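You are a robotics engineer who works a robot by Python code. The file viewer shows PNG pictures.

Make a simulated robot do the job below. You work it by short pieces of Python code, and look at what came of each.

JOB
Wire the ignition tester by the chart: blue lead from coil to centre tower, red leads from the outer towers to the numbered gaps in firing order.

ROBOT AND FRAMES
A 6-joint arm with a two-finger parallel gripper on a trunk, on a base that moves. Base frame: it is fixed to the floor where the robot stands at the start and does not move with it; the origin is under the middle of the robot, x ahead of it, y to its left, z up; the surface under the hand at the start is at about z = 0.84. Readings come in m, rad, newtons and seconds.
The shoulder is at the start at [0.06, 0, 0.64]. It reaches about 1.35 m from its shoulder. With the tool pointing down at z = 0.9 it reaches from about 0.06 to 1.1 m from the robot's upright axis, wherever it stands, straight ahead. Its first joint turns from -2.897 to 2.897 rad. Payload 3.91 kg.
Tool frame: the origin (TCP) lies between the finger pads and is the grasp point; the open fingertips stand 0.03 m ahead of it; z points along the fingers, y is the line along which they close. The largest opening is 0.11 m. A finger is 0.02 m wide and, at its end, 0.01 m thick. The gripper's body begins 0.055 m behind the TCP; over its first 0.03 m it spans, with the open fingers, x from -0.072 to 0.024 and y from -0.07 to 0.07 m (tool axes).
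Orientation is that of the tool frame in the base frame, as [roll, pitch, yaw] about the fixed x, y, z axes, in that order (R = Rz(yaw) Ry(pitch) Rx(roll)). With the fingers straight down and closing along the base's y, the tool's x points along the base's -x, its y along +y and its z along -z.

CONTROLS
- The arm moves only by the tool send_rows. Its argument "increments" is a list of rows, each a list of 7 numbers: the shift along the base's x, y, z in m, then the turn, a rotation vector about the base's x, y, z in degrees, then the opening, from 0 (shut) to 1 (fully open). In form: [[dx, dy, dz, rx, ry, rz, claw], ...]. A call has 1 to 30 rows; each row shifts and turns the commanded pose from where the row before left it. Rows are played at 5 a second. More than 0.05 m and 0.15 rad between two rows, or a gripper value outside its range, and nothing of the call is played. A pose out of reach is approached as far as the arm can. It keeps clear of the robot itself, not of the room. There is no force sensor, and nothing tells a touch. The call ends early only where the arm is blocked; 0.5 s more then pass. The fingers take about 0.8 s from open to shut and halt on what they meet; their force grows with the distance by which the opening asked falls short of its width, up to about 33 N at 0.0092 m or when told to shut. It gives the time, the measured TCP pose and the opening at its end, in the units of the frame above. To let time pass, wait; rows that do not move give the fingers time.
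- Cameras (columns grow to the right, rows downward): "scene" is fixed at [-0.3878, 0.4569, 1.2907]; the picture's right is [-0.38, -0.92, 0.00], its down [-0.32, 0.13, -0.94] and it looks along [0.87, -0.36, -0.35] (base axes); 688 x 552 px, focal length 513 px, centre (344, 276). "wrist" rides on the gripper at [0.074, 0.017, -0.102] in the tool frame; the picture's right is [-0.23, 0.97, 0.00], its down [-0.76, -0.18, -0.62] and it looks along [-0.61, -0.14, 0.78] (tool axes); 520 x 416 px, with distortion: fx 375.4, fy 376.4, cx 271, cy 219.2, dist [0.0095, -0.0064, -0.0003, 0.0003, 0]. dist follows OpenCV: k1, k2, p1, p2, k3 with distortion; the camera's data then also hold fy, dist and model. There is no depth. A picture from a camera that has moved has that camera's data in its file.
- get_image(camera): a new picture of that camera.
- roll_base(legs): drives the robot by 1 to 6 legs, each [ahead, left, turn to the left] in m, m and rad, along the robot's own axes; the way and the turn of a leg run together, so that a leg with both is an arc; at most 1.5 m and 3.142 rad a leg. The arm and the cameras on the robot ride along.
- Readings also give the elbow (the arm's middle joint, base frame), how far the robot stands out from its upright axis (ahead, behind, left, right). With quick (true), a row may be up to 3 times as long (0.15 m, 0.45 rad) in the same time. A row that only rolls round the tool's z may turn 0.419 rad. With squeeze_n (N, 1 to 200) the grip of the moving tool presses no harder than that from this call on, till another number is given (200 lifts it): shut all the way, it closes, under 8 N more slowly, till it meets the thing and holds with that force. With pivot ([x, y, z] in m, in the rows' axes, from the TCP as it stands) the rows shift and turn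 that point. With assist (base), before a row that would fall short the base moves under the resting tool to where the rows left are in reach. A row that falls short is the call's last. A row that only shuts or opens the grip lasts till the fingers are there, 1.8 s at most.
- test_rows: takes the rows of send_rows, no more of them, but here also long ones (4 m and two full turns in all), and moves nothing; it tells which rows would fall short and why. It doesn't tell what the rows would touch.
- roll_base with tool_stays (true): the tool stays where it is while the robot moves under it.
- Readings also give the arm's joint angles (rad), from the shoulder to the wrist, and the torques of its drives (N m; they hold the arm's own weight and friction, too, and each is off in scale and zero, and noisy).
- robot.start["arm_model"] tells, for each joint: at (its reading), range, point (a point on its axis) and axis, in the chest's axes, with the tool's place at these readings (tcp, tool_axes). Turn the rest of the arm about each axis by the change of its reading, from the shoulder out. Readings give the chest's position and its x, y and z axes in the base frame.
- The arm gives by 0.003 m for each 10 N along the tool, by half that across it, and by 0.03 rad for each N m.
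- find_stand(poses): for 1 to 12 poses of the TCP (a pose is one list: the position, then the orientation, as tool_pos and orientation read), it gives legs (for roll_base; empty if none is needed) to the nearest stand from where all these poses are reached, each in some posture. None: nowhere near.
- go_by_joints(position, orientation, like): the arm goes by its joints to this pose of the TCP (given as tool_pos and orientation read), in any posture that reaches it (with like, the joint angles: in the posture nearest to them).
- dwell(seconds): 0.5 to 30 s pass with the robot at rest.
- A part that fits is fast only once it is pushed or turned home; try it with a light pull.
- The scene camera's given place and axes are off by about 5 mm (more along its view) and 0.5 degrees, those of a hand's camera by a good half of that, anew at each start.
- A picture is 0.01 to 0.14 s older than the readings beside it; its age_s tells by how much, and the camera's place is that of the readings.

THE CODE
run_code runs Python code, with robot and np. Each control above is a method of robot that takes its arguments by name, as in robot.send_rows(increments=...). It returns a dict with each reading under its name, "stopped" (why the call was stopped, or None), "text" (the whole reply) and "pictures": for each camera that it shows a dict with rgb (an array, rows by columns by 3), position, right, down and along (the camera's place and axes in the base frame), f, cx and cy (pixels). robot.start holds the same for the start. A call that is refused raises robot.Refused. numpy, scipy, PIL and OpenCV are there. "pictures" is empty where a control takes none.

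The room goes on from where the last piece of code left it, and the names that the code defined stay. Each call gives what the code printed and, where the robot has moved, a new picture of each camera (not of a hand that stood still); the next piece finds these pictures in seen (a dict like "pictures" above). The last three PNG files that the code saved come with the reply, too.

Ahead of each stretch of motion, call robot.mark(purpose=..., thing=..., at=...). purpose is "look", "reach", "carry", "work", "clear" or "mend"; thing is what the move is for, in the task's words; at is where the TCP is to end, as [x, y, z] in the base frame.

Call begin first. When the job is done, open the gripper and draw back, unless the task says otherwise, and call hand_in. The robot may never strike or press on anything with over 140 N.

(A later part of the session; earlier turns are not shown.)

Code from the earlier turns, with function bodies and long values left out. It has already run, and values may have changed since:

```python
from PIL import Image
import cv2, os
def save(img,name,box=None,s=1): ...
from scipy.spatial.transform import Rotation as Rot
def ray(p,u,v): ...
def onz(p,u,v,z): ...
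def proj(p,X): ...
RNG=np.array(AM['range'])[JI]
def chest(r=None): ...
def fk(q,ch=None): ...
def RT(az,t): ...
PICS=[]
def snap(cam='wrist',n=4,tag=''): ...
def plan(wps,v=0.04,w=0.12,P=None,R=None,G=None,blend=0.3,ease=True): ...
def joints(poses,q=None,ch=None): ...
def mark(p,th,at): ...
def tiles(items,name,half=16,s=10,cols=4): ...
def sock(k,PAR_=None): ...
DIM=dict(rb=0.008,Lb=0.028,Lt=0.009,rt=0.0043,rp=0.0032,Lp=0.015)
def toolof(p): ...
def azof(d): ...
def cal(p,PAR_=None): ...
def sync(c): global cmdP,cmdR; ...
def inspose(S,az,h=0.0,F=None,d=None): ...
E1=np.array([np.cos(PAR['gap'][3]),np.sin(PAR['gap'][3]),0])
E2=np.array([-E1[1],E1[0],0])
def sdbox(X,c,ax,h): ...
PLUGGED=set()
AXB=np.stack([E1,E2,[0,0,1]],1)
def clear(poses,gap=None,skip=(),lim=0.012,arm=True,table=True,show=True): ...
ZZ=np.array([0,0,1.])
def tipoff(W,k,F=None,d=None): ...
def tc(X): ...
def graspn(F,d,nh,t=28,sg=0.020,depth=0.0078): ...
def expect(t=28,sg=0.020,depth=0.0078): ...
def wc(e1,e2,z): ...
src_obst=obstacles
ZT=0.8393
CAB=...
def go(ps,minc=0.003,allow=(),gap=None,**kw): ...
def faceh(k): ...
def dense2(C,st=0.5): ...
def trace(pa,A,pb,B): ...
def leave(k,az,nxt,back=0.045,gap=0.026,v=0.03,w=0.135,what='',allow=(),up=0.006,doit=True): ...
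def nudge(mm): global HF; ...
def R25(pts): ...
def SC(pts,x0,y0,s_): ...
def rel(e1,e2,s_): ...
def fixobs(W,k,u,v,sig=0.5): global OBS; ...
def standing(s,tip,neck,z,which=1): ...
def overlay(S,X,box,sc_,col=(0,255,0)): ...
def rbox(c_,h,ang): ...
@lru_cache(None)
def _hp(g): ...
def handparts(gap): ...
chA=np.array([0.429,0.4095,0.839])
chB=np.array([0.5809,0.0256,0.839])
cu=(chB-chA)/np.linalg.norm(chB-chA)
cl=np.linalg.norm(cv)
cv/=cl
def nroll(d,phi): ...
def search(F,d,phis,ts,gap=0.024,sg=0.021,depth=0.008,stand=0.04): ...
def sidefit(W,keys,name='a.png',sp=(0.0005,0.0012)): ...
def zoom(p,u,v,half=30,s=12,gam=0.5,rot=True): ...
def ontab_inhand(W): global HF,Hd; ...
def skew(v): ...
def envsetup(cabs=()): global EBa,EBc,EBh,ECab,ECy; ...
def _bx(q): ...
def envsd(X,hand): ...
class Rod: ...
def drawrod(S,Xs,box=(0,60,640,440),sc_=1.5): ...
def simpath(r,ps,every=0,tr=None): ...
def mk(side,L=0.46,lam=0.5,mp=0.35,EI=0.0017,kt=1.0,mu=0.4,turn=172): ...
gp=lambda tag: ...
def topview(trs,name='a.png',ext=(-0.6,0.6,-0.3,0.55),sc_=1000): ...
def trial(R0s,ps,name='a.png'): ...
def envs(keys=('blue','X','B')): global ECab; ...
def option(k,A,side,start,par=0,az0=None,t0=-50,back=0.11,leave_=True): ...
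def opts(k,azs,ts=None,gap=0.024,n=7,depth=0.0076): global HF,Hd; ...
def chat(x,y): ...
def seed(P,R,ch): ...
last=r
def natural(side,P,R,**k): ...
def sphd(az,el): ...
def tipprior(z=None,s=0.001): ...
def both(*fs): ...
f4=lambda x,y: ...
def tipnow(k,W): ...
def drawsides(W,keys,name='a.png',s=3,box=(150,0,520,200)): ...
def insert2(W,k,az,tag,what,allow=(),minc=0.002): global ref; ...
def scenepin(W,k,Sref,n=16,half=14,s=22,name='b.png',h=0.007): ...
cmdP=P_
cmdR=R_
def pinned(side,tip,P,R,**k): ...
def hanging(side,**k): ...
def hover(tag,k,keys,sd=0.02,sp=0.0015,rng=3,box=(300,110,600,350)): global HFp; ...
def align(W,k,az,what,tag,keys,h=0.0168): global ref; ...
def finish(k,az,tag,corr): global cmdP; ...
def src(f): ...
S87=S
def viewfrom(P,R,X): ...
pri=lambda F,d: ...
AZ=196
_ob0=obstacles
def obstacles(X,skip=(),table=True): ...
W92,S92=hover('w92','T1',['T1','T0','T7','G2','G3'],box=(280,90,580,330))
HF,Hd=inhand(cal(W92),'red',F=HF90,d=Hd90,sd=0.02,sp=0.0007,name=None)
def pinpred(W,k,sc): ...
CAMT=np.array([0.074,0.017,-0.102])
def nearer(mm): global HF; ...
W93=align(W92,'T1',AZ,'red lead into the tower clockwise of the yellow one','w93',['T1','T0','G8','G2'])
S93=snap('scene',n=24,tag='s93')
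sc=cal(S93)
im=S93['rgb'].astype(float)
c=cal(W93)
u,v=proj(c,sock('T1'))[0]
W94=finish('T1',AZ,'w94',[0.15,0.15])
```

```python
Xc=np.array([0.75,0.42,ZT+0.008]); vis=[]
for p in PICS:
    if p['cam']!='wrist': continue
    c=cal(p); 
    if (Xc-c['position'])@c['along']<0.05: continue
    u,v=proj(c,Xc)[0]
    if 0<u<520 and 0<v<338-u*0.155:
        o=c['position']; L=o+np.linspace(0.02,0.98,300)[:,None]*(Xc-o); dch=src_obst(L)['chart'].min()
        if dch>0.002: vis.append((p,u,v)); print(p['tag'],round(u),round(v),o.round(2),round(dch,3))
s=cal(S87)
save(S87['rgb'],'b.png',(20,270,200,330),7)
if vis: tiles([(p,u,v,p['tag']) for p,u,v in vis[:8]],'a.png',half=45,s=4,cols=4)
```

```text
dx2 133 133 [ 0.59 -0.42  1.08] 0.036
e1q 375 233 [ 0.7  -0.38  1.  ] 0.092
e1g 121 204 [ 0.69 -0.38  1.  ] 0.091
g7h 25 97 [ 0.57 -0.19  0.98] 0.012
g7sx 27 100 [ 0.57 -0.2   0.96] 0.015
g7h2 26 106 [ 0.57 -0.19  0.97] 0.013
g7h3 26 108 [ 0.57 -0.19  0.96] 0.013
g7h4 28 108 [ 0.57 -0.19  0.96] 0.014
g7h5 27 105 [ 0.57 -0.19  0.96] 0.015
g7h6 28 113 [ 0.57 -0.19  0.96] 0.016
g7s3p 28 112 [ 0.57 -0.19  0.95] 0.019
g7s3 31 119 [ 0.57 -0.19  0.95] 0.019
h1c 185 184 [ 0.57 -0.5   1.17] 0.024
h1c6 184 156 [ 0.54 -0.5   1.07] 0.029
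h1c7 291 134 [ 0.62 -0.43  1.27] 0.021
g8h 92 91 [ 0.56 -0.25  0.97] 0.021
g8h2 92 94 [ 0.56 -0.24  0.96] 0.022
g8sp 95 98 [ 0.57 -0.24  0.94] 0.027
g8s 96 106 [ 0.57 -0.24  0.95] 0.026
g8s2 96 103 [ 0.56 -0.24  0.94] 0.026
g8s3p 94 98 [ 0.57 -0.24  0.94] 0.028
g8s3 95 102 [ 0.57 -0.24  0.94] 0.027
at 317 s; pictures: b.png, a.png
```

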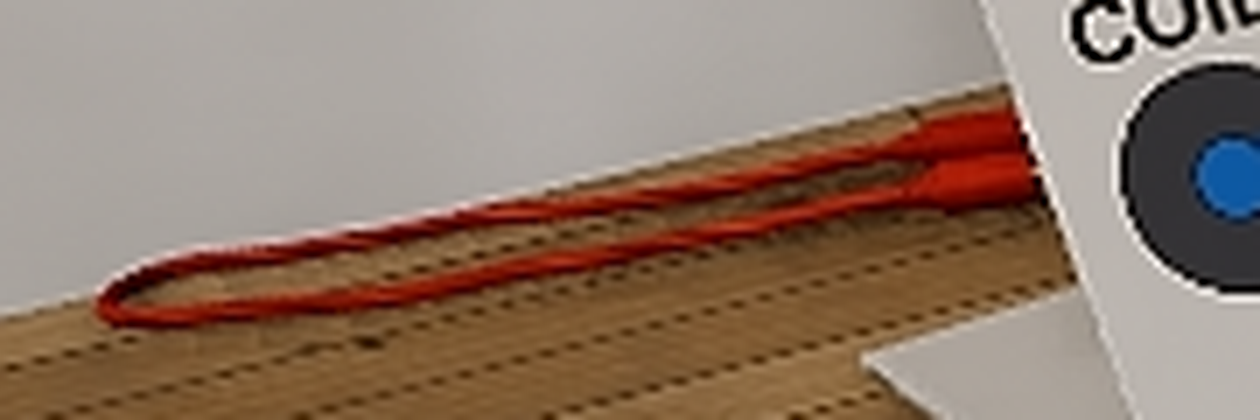

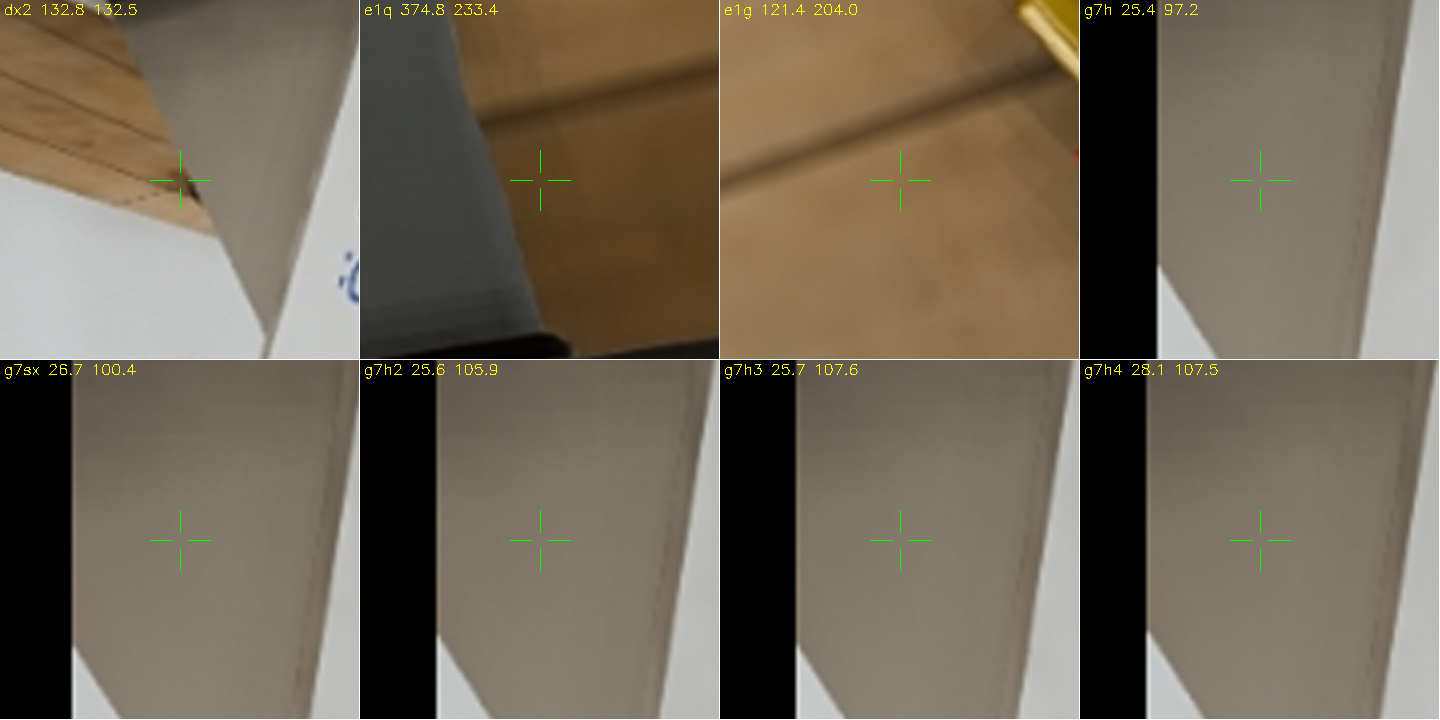

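```python
z7=lambda x,y:(20+x/7-0.5,270+y/7-0.5)
zb=ZT+DIM['rb']
for nm,(x,y),z in [('near neck',(900,192),zb-0.001),('near body',(1025,176),zb),('far neck',(895,148),zb-0.001),('far body',(1010,127),zb),('U',(105,305),ZT+0.003),('near mid',(560,265),ZT+0.003),('far mid',(560,211),ZT+0.003),('foot',(863,357),ZT+0.003),('foot2',(1075,292),ZT+0.003),('edge',(1000,88),ZT),('edge2',(20,312),ZT)]:
    X=onz(s,*z7(x,y),z); print(nm,X.round(3),tc(X))
Nn=onz(s,*z7(900,192),zb-0.001); Bn=onz(s,*z7(1025,176),zb); dC=(Bn-Nn); dC[2]=0; dC/=np.linalg.norm(dC); print(azof(dC))
FC=Nn+dC*0.04; FC[2]=zb
def stand_eval(xy,named):
    ch=chat(*xy); out=[]
    for nm,(P,R) in named:
        q=seed(P,R,ch)
        if np.isnan(q).any(): out.append(nm+' none'); continue
        pt=fk(q,ch)[3]; t=np.linspace(0,1,40)[:,None]; fo=pt[3]+t*(pt[4]-pt[3]); up=pt[1]+t*(pt[2]-pt[1])
        O=obstacles(fo); m=min(((v.min()-0.06,k) for k,v in O.items())); O=obstacles(up); m2=min(((v.min()-0.07,k) for k,v in O.items()))
        out.append('%s %s f:%s %.0f u:%s %.0f'%(nm,np.degrees(q).round(0).astype(int).tolist(),m[1],m[0]*1000,m2[1],m2[0]*1000))
    print(xy,tc([xy[0],xy[1],0])[:2]); print('   '+'\n   '.join(out))
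F_,d_=expect(26,0.021,0.0075)
named=[('Cc',graspn(FC,dC,ZZ,26,0.021,0.0074)[:2]),('T3',inspose(sock('T3'),81,0,F_,d_)),('G3',inspose(sock('G3'),145,0,F_,d_)),('T1',(cmdP,cmdR))]
for xy in [(-0.116,0.1),(-0.1,0.25),(-0.1,0.4),(-0.2,0.25),(-0.2,0.5),(-0.15,0.6)]: stand_eval(xy,named)
Pg,Rg=named[0][1]; clear([(Pg,Rg,0.25)],arm=False,lim=0.08)
```

```text
near neck [0.714 0.469 0.847] [-0.321  0.456 -0.104]
near body [0.71  0.432 0.848] [-0.286  0.442 -0.103]
far neck [0.753 0.468 0.847] [-0.31   0.493 -0.104]
far body [0.755 0.433 0.848] [-0.275  0.485 -0.103]
U [0.725 0.688 0.842] [-0.528  0.528 -0.109]
near mid [0.706 0.566 0.842] [-0.416  0.475 -0.109]
far mid [0.75  0.567 0.842] [-0.405  0.518 -0.109]
foot [0.604 0.484 0.842] [-0.366  0.355 -0.109]
foot2 [0.627 0.424 0.842] [-0.302  0.36  -0.109]
edge [0.815 0.433 0.839] [-0.259  0.543 -0.112]
edge2 [0.737 0.712 0.839] [-0.548  0.546 -0.112]
-96.17912430778526
(-0.116, 0.1) [-0.197 -0.444]
   Cc [-30, 31, 70, -21, 94, -53] f:chart -59 u:table 33
   T3 [-20, -6, 119, -54, 104, 124] f:~blue 55 u:table 201
   G3 [-24, -17, 128, -73, 54, 99] f:plugK 46 u:table 220
   T1 [30, -39, 142, 71, 45, -85] f:plugT1 153 u:table 231
(-0.1, 0.25) [-0.337 -0.387]
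   Cc [-21, 23, 83, -23, 87, -59] f:chart -42 u:table 23
   T3 [-3, -11, 123, -62, 91, 115] f:G1 64 u:table 154
   G3 [-2, -23, 132, -73, 35, 88] f:plugK 47 u:table 172
   T1 [57, -27, 136, 73, 68, -102] f:plugT1 153 u:table 155
(-0.1, 0.4) [-0.481 -0.345]
   Cc [-11, 19, 89, -25, 81, -67] f:chart -10 u:table 4
   T3 [15, -10, 122, -68, 75, 108] f:G1 64 u:table 108
   G3 [22, -20, 130, -64, 14, 70] f:plugK 47 u:table 124
   T1 [68, -13, 126, 71, 76, -109] f:plugT1 153 u:table 100
(-0.2, 0.25) [-0.364 -0.483]
   Cc [-19, 33, 67, -24, 91, -63] f:chart -35 u:table 51
   T3 [-3, -1, 114, -62, 90, 115] f:G1 64 u:table 225
   G3 [-2, -12, 124, -76, 34, 92] f:plugK 47 u:table 251
   T1 [44, -20, 131, 77, 55, -101] f:plugT1 153 u:table 252
(-0.2, 0.5) [-0.605 -0.413]
   Cc [-3, 28, 76, -26, 82, -76] f:chart 14 u:table 26
   T3 [22, 3, 109, -69, 69, 105] f:G1 64 u:table 145
   G3 [28, -6, 119, -63, 7, 66] f:plugK 47 u:table 169
   T1 [63, 0, 113, 73, 71, -108] f:plugT1 153 u:table 163
(-0.15, 0.6) [-0.687 -0.337]
   Cc [4, 23, 83, -27, 76, -81] f:chart 32 u:table -2
   T3 [33, 3, 109, -72, 60, 102] f:G1 64 u:table 85
   G3 [40, -5, 118, 57, 6, -59] f:plugK 47 u:table 110
   T1 [71, 7, 105, 70, 79, -110] f:plugT1 153 u:table 92
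close: tip-table 1.1@0, finger-table 23.5@0, orange-table 27.5@0, body-table 66.9@0
at 317 s; pictures: none, as the robot has not moved
```

```python
def seenin(X,occ=True):
    out=[]
    for p in PICS:
        if p['cam']!='wrist': continue
        c=cal(p)
        if (X-c['position'])@c['along']<0.3*np.linalg.norm(X-c['position']): continue
        u,v=proj(c,X)[0]
        if 0<u<520 and 0<v<338-u*0.155:
            o=c['position']; L=o+np.linspace(0.02,0.98,400)[:,None]*(X-o); O=src_obst(L); dm=min(O[k].min() for k in('table','chart','base','cap'))
            out.append((p['tag'],round(u),round(v),round(float(dm),3)))
    return out
for X in [(-0.388,0.457,1.29),(-0.388,0.457,0.9),(-0.388,0.457,0.3),(-0.2,0.8,0.3),(-0.2,0.8,0.8),(0.0,0.9,0.84)]:
    print(X,[o for o in seenin(np.array(X)) if o[3]>-0.002][:25])
```

```text
(-0.388, 0.457, 1.29) [('t5h', 508, 218, 0.095), ('t5sp', 505, 223, 0.068), ('t5s', 508, 230, 0.071)]
(-0.388, 0.457, 0.9) [('t5h', 495, 48, 0.043), ('t5sp', 497, 54, 0.023), ('t5s', 497, 62, 0.025)]
(-0.388, 0.457, 0.3) []
(-0.2, 0.8, 0.3) [('b1p', 7, 55, 0.008), ('h1c2', 461, 9, 0.043), ('h1c3', 461, 9, 0.043)]
(-0.2, 0.8, 0.8) [('dx2', 437, 104, 0.05), ('t5h', 330, 55, 0.013), ('g7h', 432, 40, -0.0), ('h1c', 468, 167, 0.105), ('h1c2', 496, 139, 0.148), ('h1c3', 496, 139, 0.148), ('h1c6', 482, 115, 0.071)]
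(0.0, 0.9, 0.84) [('a1c', 433, 106, 0.124), ('a1c2', 433, 106, 0.124), ('dx2', 373, 131, 0.058), ('t5h', 254, 88, 0.022), ('t5s', 257, 95, -0.001), ('g7h', 354, 75, 0.028), ('g7sx', 355, 72, 0.021), ('g7h2', 353, 79, 0.022), ('g7h3', 354, 79, 0.022), ('g7h4', 355, 79, 0.022), ('g7h5', 354, 76, 0.022), ('g7h6', 353, 81, 0.023), ('g7s3p', 354, 78, 0.022), ('g7s3', 354, 83, 0.023), ('h1c', 406, 193, 0.074), ('h1c2', 430, 170, 0.076), ('h1c3', 430, 170, 0.076), ('h1c4', 472, 152, 0.069), ('h1c5', 472, 152, 0.069), ('h1c6', 416, 143, 0.046), ('g8h', 397, 57, 0.003), ('g8h2', 398, 59, 0.001), ('g8sp', 399, 57, 0.003), ('g8s', 398, 65, 0.002), ('g8s2', 398, 62, 0.002)]
at 317 s; pictures: none, as the robot has not moved
```

```python
def drawfoot(tag,xy,name=None):
    p=gp(tag); c=cal(p); im=cv2.resize((255*(p['rgb']/255.)**0.7).astype(np.uint8),None,fx=2,fy=2,interpolation=cv2.INTER_CUBIC)
    a=np.linspace(0,2*np.pi,60)
    for z,r,col in((0.0,0.305,(0,255,0)),(0.3,0.305,(0,255,255)),(0.64,0.15,(255,0,255))):
        X=np.c_[xy[0]+r*np.cos(a),xy[1]+r*np.sin(a),0*a+z]; ok=(X-c['position'])@c['along']>0.4*np.linalg.norm(X-c['position'],axis=1)
        for u,v in proj(c,X[ok]) if ok.any() else []: cv2.circle(im,(int(u*2),int(v*2)),2,col,-1)
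    X=np.array([-0.388,0.457,1.29])
    if (X-c['position'])@c['along']>0.2: u,v=proj(c,X)[0]; cv2.circle(im,(int(u*2),int(v*2)),12,(255,255,0),1)
    return im[:700][::-1,::-1]
Image.fromarray(np.vstack([drawfoot('t5h',(-0.22,0.55)),drawfoot('h1c2',(-0.22,0.55))])).save('a.png')
Image.fromarray(np.vstack([drawfoot('b1p',(-0.22,0.55)),drawfoot('h1c4',(-0.22,0.55))])).save('b.png')
```

```text
at 317 s; pictures: a.png, b.png
```

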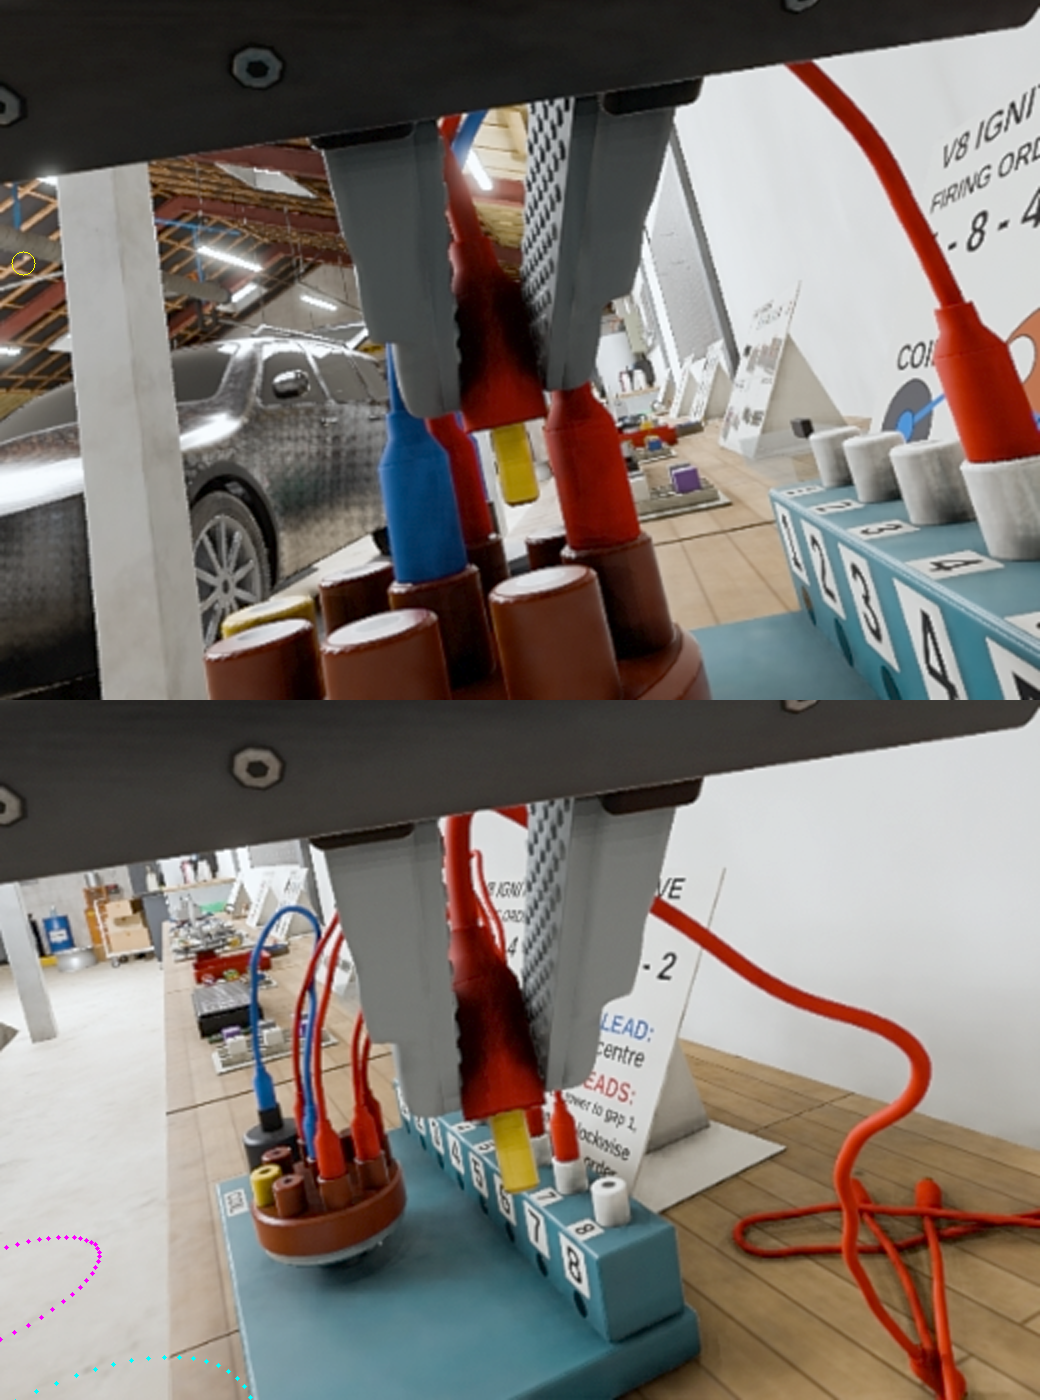

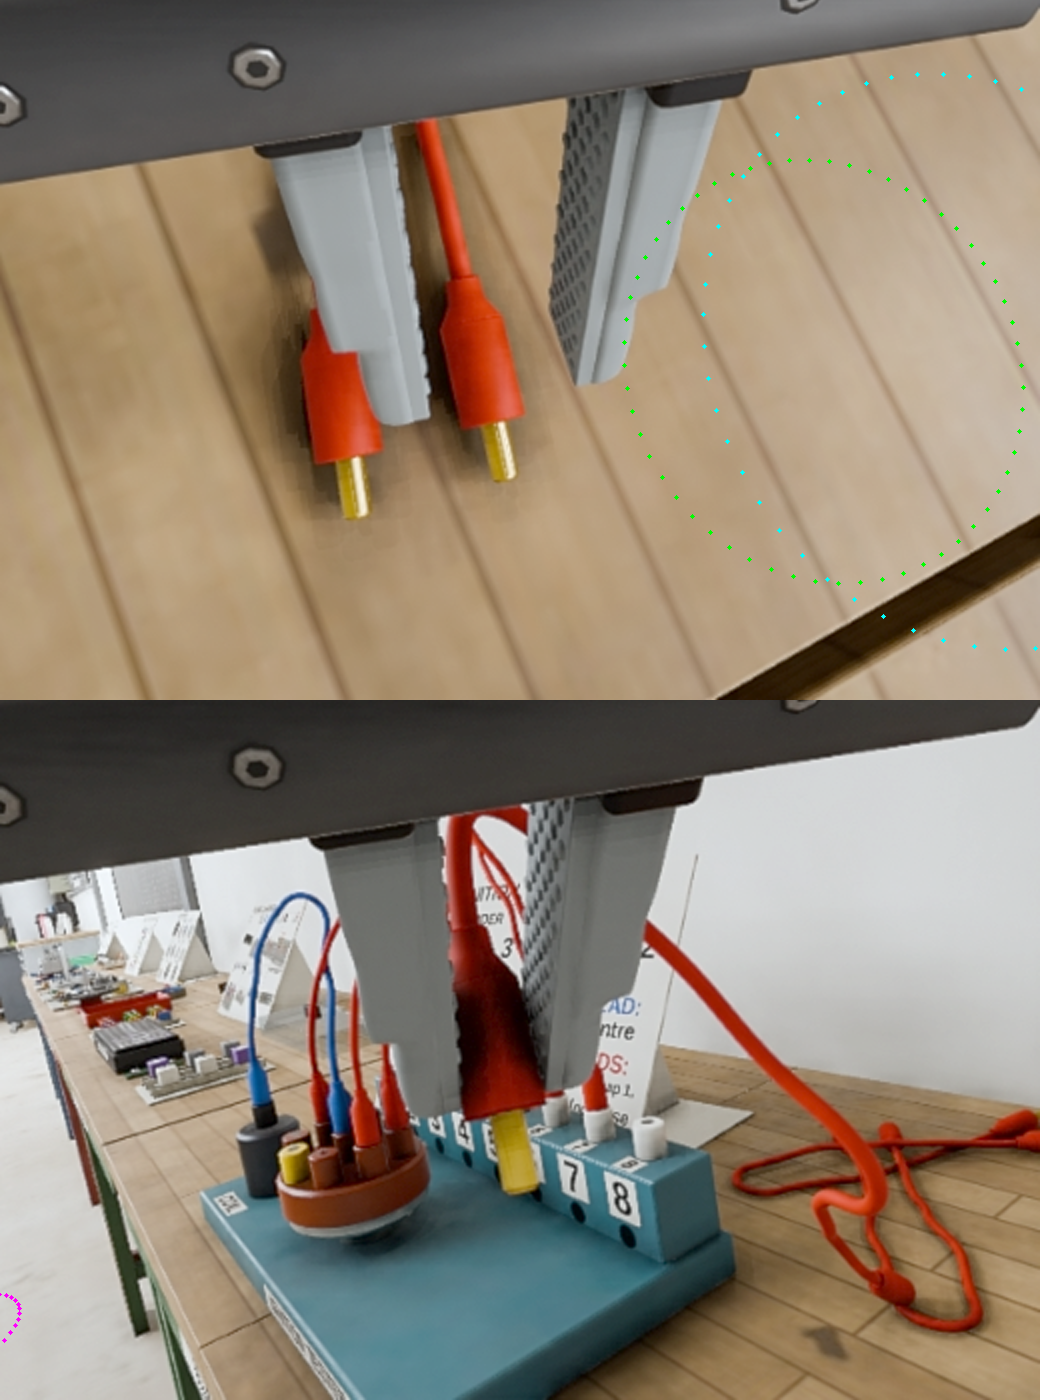

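```python
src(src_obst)
print([o for o in seenin(wc(0.5,0.56,0.9)) if o[3]>0.002])
W91=[p for p in PICS if p['cam']=='wrist' and np.linalg.norm(np.array(p['tool_pos'])-[0.3647,-0.2744,1.1148])<0.003]
print(len(W91))
save(S87['rgb'],'a.png',(330,0,450,260),5)
```

```text
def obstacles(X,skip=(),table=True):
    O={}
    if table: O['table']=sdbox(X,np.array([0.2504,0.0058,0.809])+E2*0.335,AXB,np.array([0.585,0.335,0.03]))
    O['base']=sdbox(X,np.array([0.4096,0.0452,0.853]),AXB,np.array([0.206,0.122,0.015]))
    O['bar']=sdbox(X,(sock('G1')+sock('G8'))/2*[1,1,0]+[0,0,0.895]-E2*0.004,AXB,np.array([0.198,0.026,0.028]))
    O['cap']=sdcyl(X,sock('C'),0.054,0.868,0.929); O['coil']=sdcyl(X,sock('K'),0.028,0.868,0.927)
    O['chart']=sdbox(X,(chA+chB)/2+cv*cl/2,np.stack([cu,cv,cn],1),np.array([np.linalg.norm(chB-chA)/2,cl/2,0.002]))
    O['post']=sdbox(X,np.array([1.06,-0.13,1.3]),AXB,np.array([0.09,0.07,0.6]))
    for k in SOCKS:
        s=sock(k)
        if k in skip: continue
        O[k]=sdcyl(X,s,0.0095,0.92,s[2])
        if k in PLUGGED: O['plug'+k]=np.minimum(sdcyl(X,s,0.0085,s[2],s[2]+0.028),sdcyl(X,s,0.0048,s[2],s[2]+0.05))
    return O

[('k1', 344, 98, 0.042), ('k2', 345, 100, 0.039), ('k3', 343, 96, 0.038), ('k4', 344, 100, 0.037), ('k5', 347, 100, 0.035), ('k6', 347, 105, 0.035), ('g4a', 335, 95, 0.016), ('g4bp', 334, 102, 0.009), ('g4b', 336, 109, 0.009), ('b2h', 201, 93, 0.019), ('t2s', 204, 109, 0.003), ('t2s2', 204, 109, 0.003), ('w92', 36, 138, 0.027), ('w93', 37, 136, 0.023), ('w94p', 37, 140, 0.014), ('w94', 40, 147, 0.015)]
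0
at 317 s; pictures: a.png
```

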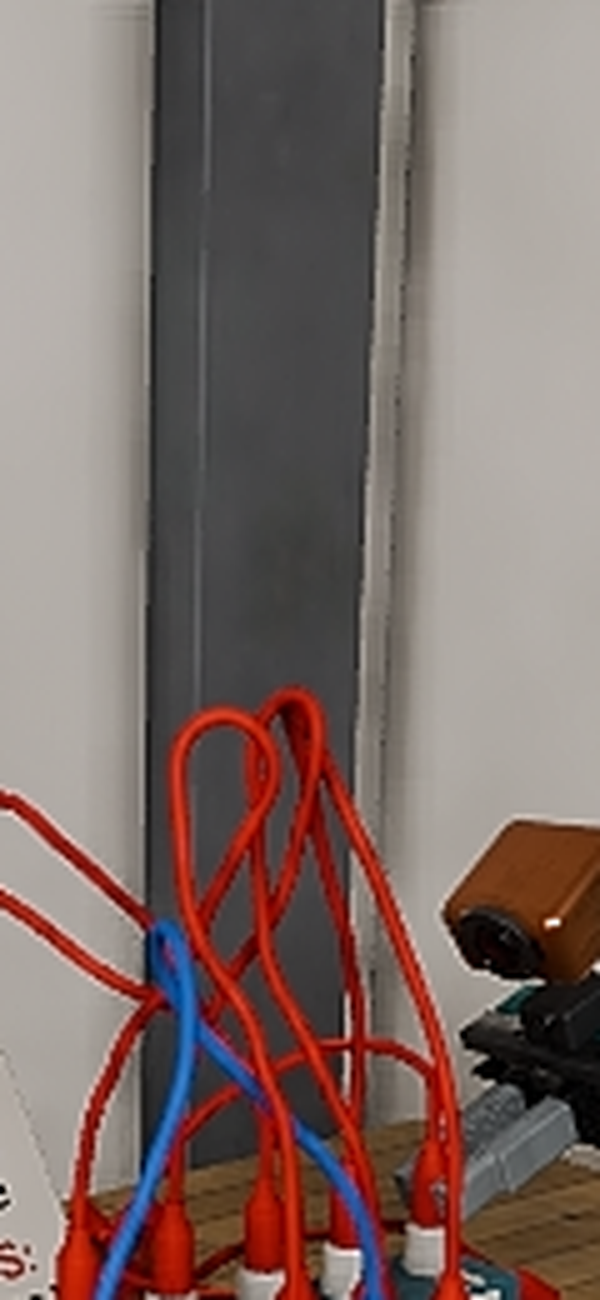

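```python
def crop(p,box,s_,gam=0.8):
    im=cv2.resize((255*(p['rgb'][box[1]:box[3],box[0]:box[2]]/255.)**gam).astype(np.uint8),None,fx=s_,fy=s_,interpolation=cv2.INTER_CUBIC); return im
Image.fromarray(np.hstack([crop(gp('w92'),(0,110,180,330),4),crop(gp('b2h'),(110,40,290,260),4)])).save('a.png')
Image.fromarray(crop(gp('k1'),(250,40,520,260),4)).save('b.png')
```

```text
at 317 s; pictures: a.png, b.png
```

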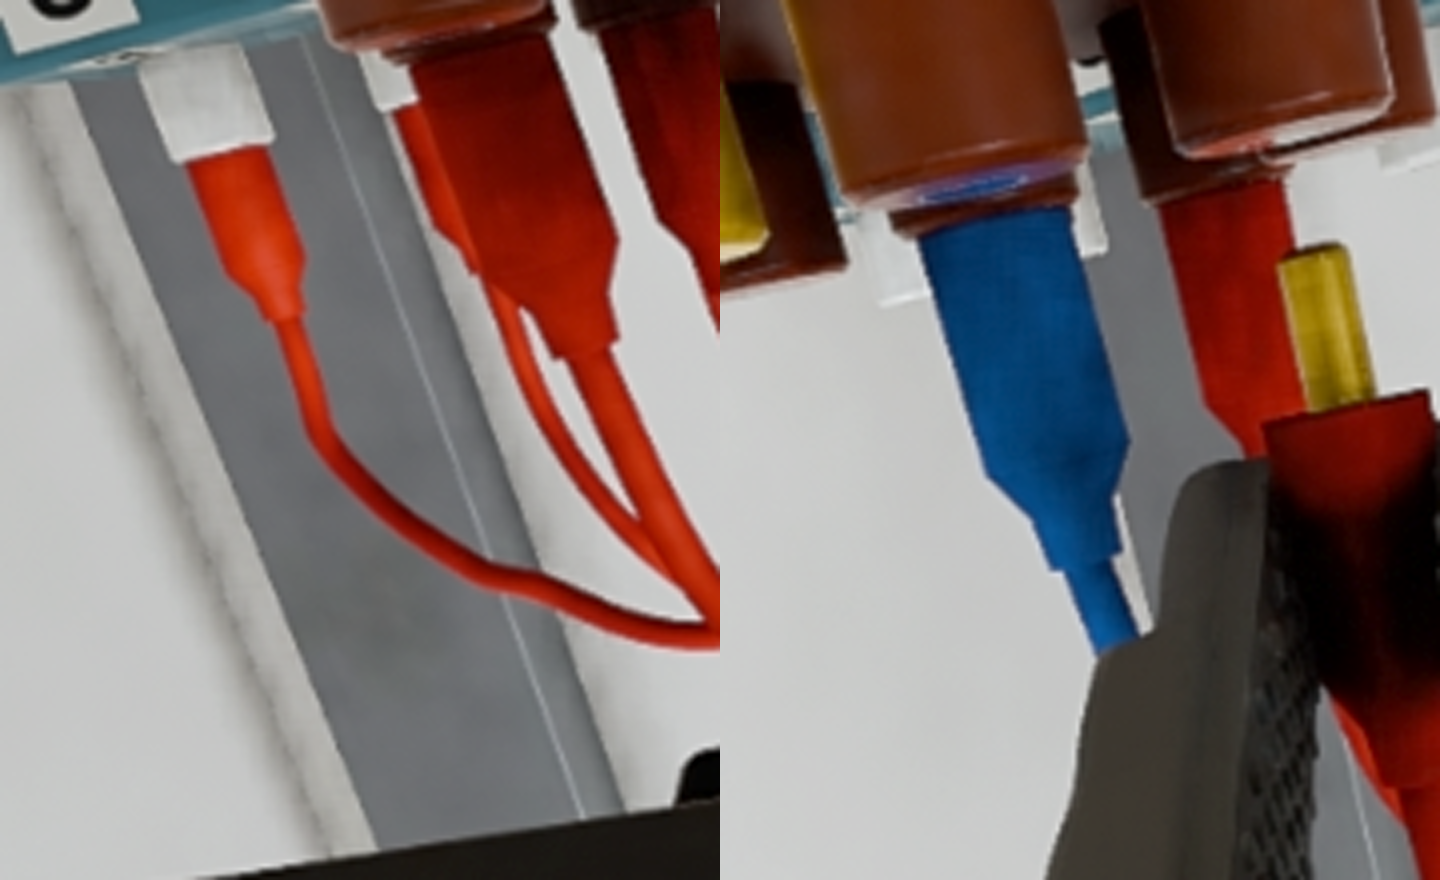

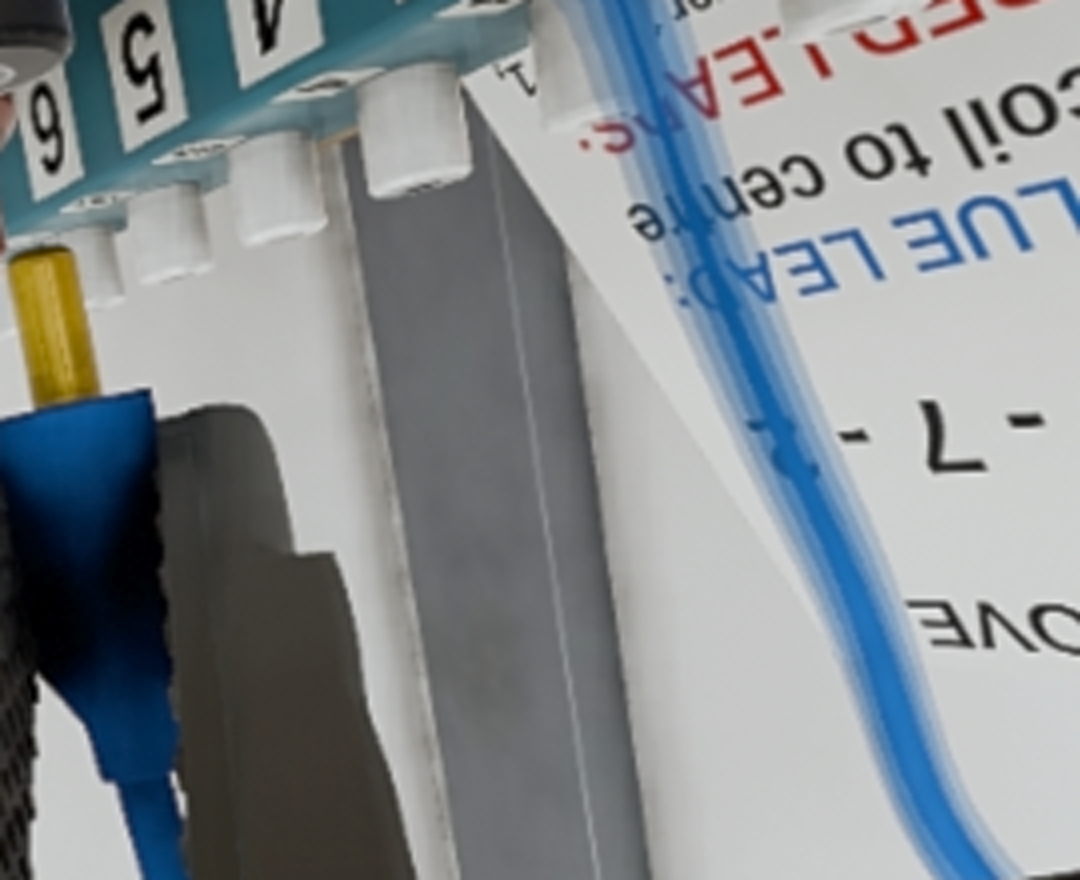

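```python
def plan_tri(obs):
    A=[];b=[]
    for p,u,v in obs:
        o,d=ray(p,u,v); n=np.array([-d[1],d[0]]); n/=np.linalg.norm(n); A.append(n); b.append(n@o[:2])
    A=np.array(A);b=np.array(b); X=np.linalg.lstsq(A,b,rcond=None)[0]; return tc(np.r_[X,0])[:2],((A@X-b)*1000).round(1)
a=cal(gp('w92')); k=cal(gp('k1')); f4_=lambda x,y,x0,y0,s_:(x0+(x+0.5)/s_-0.5,y0+(y+0.5)/s_-0.5)
print('wall junction',plan_tri([(a,*f4_(500,455,0,110,4)),(k,*f4_(603,560,250,40,4)),(s,*f4_(150,400,330,0,5))]))
print('front left',plan_tri([(a,*f4_(445,480,0,110,4)),(k,*f4_(545,560,250,40,4)),(s,*f4_(203,400,330,0,5))]))
print('front right',plan_tri([(a,*f4_(232,490,0,110,4)),(k,*f4_(410,560,250,40,4)),(s,*f4_(370,400,330,0,5))]))
print('corner',plan_tri([(a,*f4_(180,500,0,110,4)),(k,*f4_(398,560,250,40,4)),(s,*f4_(402,400,330,0,5))]))
```

```text
wall junction (array([0.419, 0.63 ]), array([ 0.1,  0.2, -0.2]))
front left (array([0.441, 0.605]), array([ 0.8,  1.3, -2.1]))
front right (array([0.565, 0.596]), array([-0.6, -0.5,  1.1]))
corner (array([0.64 , 0.644]), array([-1.2, -1. ,  2.1]))
at 317 s; pictures: none, as the robot has not moved
```

```python
def obstacles(X,skip=(),table=True):
    O=_ob0(X,skip,table); X=np.atleast_2d(X); O['wall']=0.625-(X-sock('C'))@E1; O['back']=0.62-(X-sock('C'))@E2
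    O['table2']=sdbox(X,wc(-1.19,0.217,0.809),AXB,np.array([0.585,0.335,0.03]))
    O['foot']=sdbox(X,wc(-0.148,0.28,0.841),np.stack([cu,np.cross(ZZ,cu),ZZ],1),np.array([0.208,0.097,0.003]))
    O['post']=sdbox(X,wc(0.5,0.62,1.3),AXB,np.array([0.08,0.025,0.9])); return O
print(cu,E1)
dC=sphd(270,0); FC=np.array([0.712,0.428,zb])
for tt in (26,30):
  F_,d_=expect(tt,0.021,0.0075)
  named=[('Cc',graspn(FC,dC,ZZ,tt,0.021,0.0074)[:2]),('T3',inspose(sock('T3'),81,0,F_,d_)),('G3',inspose(sock('G3'),138,0,F_,d_))]
  for xy in [(-0.25,0.45),(-0.25,0.55),(-0.3,0.5),(-0.35,0.55)]: stand_eval(xy,named)
  clear([(*named[0][1],0.25)],arm=False,lim=0.08)
```

```text
[ 0.3679 -0.9299  0.    ] [ 0.2777 -0.9607  0.    ]
(-0.25, 0.45) [-0.571 -0.475]
   Cc [-6, 33, 68, -26, 83, -80] f:chart 7 u:table 50
   T3 [16, 6, 106, -68, 75, 107] f:G1 64 u:table 195
   G3 [18, -3, 116, -77, 22, 87] f:plugK 65 u:table 224
(-0.25, 0.55) [-0.667 -0.447]
   Cc [1, 32, 69, -27, 80, -85] f:chart 25 u:table 35
   T3 [25, 9, 102, -70, 68, 103] f:G1 64 u:table2 160
   G3 [28, 1, 112, -73, 14, 79] f:plugK 65 u:table2 186
(-0.3, 0.5) [-0.632 -0.509]
   Cc [-3, 38, 59, -26, 85, -85] f:chart 18 u:table 45
   T3 [19, 11, 99, -68, 73, 104] f:G1 64 u:table 208
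   G3 [21, 3, 109, -75, 19, 84] f:plugK 65 u:table2 239
(-0.35, 0.55) [-0.694 -0.543]
   Cc [0, 45, 47, -26, 88, -90] f:chart 29 u:table 25
   T3 [21, 17, 91, -68, 71, 101] f:G1 64 u:table2 218
   G3 [24, 9, 102, -70, 18, 78] f:plugK 65 u:table2 253
close: tip-table 1.1@0, finger-table 23.5@0, orange-table 27.5@0, tip-foot 57.1@0, finger-foot 61.5@0, body-table 66.9@0, wrist-back 75.7@0
(-0.25, 0.45) [-0.571 -0.475]
   Cc [-7, 33, 68, -30, 84, -78] f:chart 20 u:table 48
   T3 [17, 5, 105, -63, 74, 104] f:G1 77 u:table 196
   G3 [18, -3, 114, -63, 23, 73] f:plugK 70 u:table 223
(-0.25, 0.55) [-0.667 -0.447]
   Cc [0, 32, 70, -31, 80, -84] f:chart 37 u:table2 33
   T3 [25, 9, 101, -65, 67, 100] f:G1 77 u:table2 161
   G3 [28, 1, 110, -52, 16, 59] f:plugK 70 u:table2 186
(-0.3, 0.5) [-0.632 -0.509]
   Cc [-3, 38, 59, -30, 85, -83] f:chart 31 u:table 43
   T3 [20, 11, 97, -64, 72, 102] f:G1 77 u:table 210
   G3 [21, 3, 107, -60, 21, 68] f:plugK 70 u:table2 239
(-0.35, 0.55) [-0.694 -0.543]
   Cc [0, 45, 48, -30, 88, -88] f:chart 42 u:table 24
   T3 [22, 17, 89, -63, 71, 98] f:G1 77 u:table2 219
   G3 [24, 9, 100, -54, 20, 62] f:plugK 70 u:table2 253
close: tip-table 1.1@0, orange-table 20.0@0, finger-table 22.8@0, tip-foot 57.4@0, body-table 61.6@0, finger-foot 62.4@0, wrist-back 71.8@0, body-foot 79.8@0
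at 317 s; pictures: none, as the robot has not moved
```

```python
CAB['H']=np.array([sock('T1')+[0,0,0.04],sock('T1')+[0,0,0.09],wc(-0.01,-0.01,1.08),wc(0.03,0.03,1.08),wc(0.12,0.10,1.04),sock('G8')+[0,0,0.06],sock('G8')+[0,0,0.04]])
ps=leave('T1',AZ,[(np.array([0.205,0.03,1.05]),RT(215,-38),0.03/0.11)],back=0.04,gap=0.026)
print(len(ps)); clear(ps,lim=0.03); print(np.degrees(joints(ps)[::2]).round(0))
x0,y0,h0=last['robot x, y, heading']; th=np.radians(-35); tgt=np.array([-0.279,0.556])
def legto(tgt,th):
    x0,y0,h0=last['robot x, y, heading']; M=np.array([[np.sin(th),-(1-np.cos(th))],[1-np.cos(th),np.sin(th)]])/th if abs(th)>1e-6 else np.eye(2)
    R0=np.array([[np.cos(h0),-np.sin(h0)],[np.sin(h0),np.cos(h0)]]); return [*np.linalg.solve(R0@M,np.array(tgt)-[x0,y0]).tolist(),float(th)]
def sweep(leg,P,R,g):
    x0,y0,h0=last['robot x, y, heading']; out=[]; b=np.array([x0,y0]); h=h0; B0=np.array([x0,y0,0])
    for i in range(20):
        hm=h+leg[2]/40; b=b+np.array([[np.cos(hm),-np.sin(hm)],[np.sin(hm),np.cos(hm)]])@np.array(leg[:2])/20; h+=leg[2]/20
        Q=Rot.from_rotvec([0,0,h-h0]).as_matrix(); out.append((np.r_[b,0]+Q@(P-B0),Q@R,g))
    return out
leg=legto(tgt,th); print(leg); sw=sweep(leg,*ps[-1]); clear(sw,arm=False,lim=0.08); print([p[0].round(2).tolist() for p in sw[::4]],sw[-1][0])
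```

```text
10
close: tip-plugT1 -1.2@0, tip-T1 3.3@0, tip-T0 5.3@2, finger-plugT1 7.4@0, tip-plugT2 10.8@1, tip-plugC 11.8@1, tip-~H 12.6@0, finger-T0 12.8@1, finger-~H 15.0@0, tip-T2 17.1@0, tip-C 17.8@1, finger-T1 18.1@0, tip-~blue 21.3@1, tip-cap 25.2@1, tip-T7 25.5@1, tip-~B 28.0@1, finger-T7 29.1@1
[[-53. -27. 136. -78.  34.  92.]
 [-54. -28. 137. -77.  36.  91.]
 [-58. -31. 138. -75.  39.  90.]
 [-56. -33. 132. -45.  40.  56.]
 [-53. -34. 126. -21.  48.  30.]]
[-0.3987312159527417, 0.7355325411620108, -0.6108652381980153]
close: 
[[0.19, 0.06, 1.05], [0.16, 0.17, 1.05], [0.13, 0.28, 1.05], [0.13, 0.4, 1.05], [0.13, 0.52, 1.05]] [0.1453 0.6025 1.05  ]
at 317 s; pictures: none, as the robot has not moved
```

```python
mark('clear','red lead in the tower clockwise of the yellow one',ps[-1][0]); go(ps,allow=[('tip','plugT1'),('tip','T1')])
S95=snap('scene',n=12,tag='s95'); W95=snap(tag='w95')
mark('reach','red lead behind the chart',named[0][1][0])
r=robot.roll_base(legs=[leg]); last=r; print({k:r[k] for k in('stopped','robot x, y, heading','tool_pos','chest position','chest axes')})
W96=snap(tag='w96'); sync(cal(W96))
save(S95['rgb'],'a.png',(300,120,480,320),6)
Image.fromarray(crop(W95,(0,0,520,340),2.5)[::-1,::-1]).save('b.png')
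```

```text
close: tip-plugT1 -1.2@0, tip-T1 3.3@0, tip-T0 5.3@2, finger-plugT1 7.4@0, tip-plugT2 10.8@1, tip-plugC 11.8@1
t 320.3 stopped None pos [0.2057 0.0304 1.0491] err mm [ 0.7  0.4 -0.9] rot err deg [-0.   -0.2  -0.11] gap 0.03 q [-52. -33. 123. -13.  54.  22.]
{'stopped': None, 'robot x, y, heading': [-0.2834, 0.5773, -0.582], 'tool_pos': [0.1384, 0.6301, 1.0487], 'chest position': [-0.2344, 0.5425, 0.6397], 'chest axes': [[0.8368, -0.5476, -0.0002], [0.5476, 0.8368, -0.0004], [0.0003, 0.0002, 1.0]]}
sync [-67.  600.4  -0.9] [ -0.02  -0.31 -33.3 ]
at 325 s; pictures: scene, wrist, a.png, b.png
```

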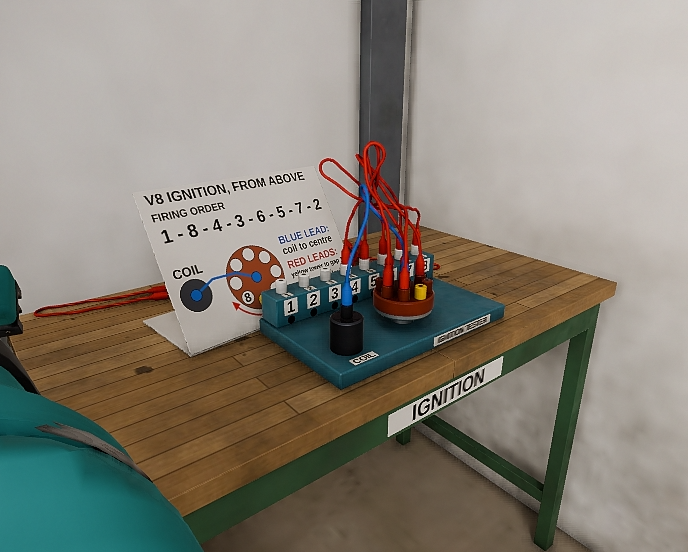

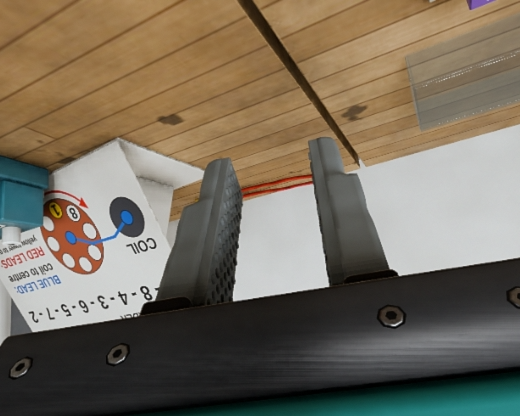

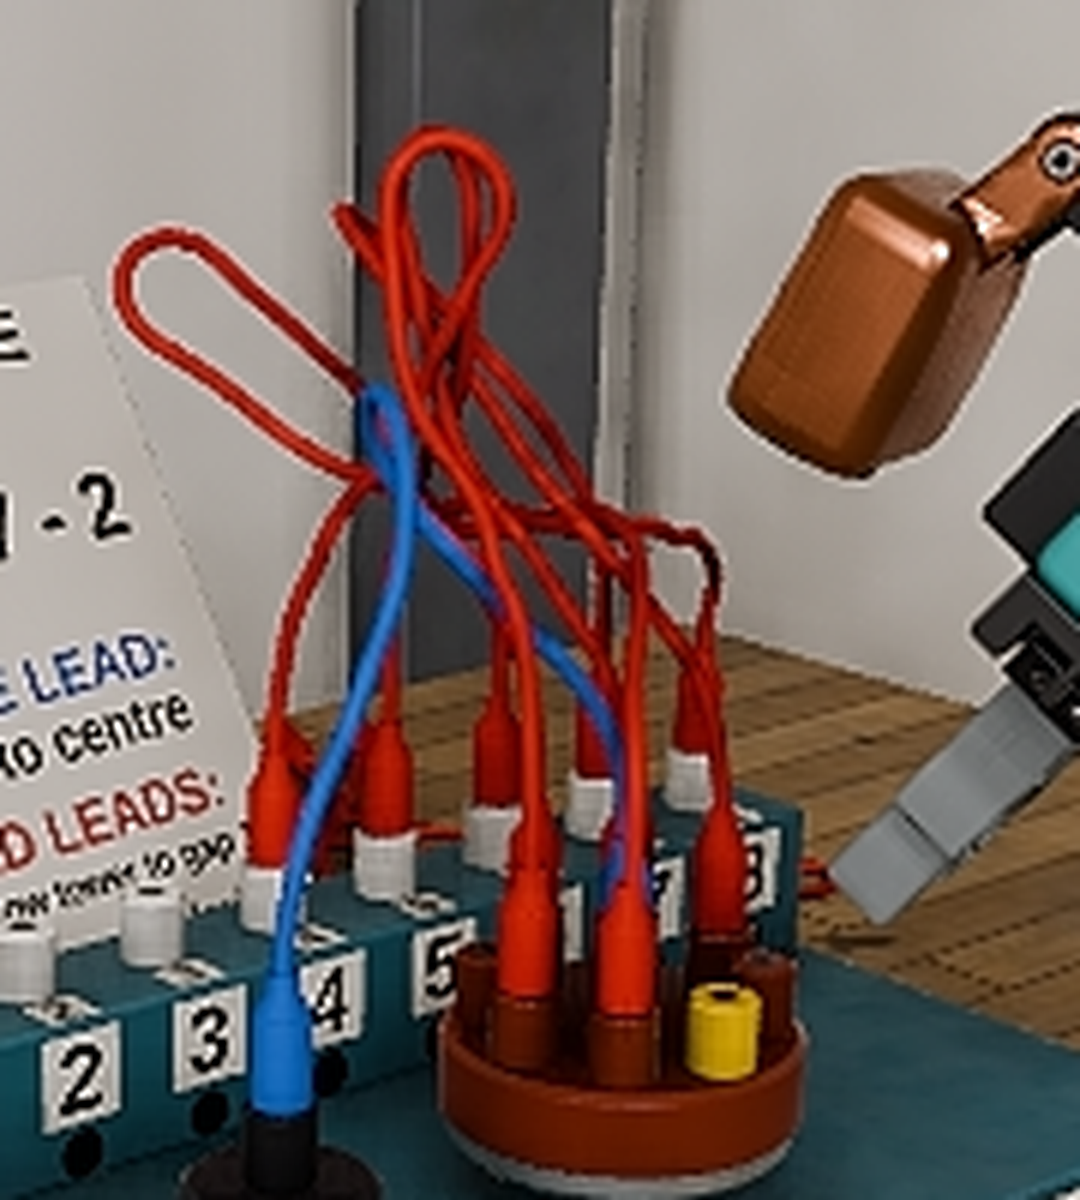

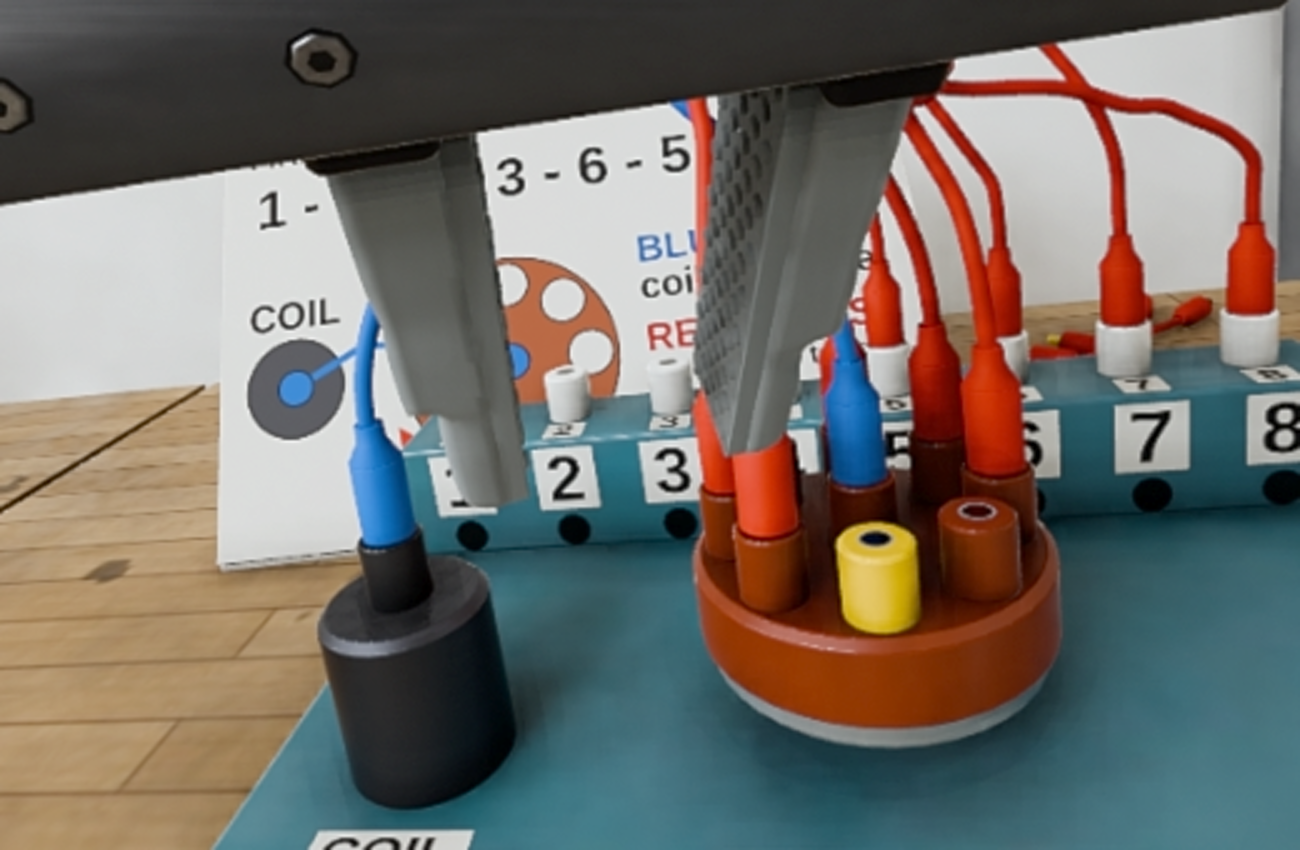

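```python
c=cal(W96); im=crop(W96,(0,100,400,340),3.4)
for X in [chA,chA+cv*0.1,sock('G1'),wc(-0.366,0.355,0.842),np.array([0.706,0.566,0.842]),np.array([0.75,0.567,0.842]),wc(-0.205,0.168,0.871),wc(-0.205,0.168,0.84)]:
    u,v=(proj(c,X)[0]-[0,100]+0.5)*3.4-0.5; cv2.drawMarker(im,(int(round(u)),int(round(v))),(0,255,0),cv2.MARKER_CROSS,14,1)
Image.fromarray(im).save('a.png')
TT=28; Pg,Rg,n=graspn(FC,dC,ZZ,TT,0.021,0.0074)
wp=[(np.array([0.45,0.63,1.08]),RT(225,-12),0.032/0.11),(np.array([0.68,0.52,1.01]),RT(262,22),0.032/0.11),(Pg+n*0.06,Rg,0.032/0.11)]
ps=plan(wp,v=0.04,w=0.12); print(len(ps)); clear(ps+[(Pg,Rg,0.25)],lim=0.07); print(np.degrees(joints(ps)[::2]).round(0))
```

```text
19
close: tip-table 1.1@19, finger-table 23.2@19, orange-table 23.7@19, fore-chart 28.5@18, upper-table 38.8@18, upper-table2 39.7@18, cam-chart 50.3@12, tip-foot 57.2@19, finger-foot 62.0@19, body-table 64.3@19
[[-49. -31. 121.  -9.  54.  15.]
 [-43. -21. 113.   1.  58.  -6.]
 [-40. -11. 104.   6.  65. -21.]
 [-39.  -1.  92.   8.  74. -33.]
 [-38.   9.  80.   6.  84. -44.]
 [-37.  17.  71.  -1.  90. -54.]
 [-37.  25.  62.  -9.  95. -65.]
 [-36.  33.  51. -18.  99. -77.]
 [-35.  37.  50. -25.  95. -85.]
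 [-34.  38.  54. -28.  89. -89.]]
at 325 s; pictures: a.png
```

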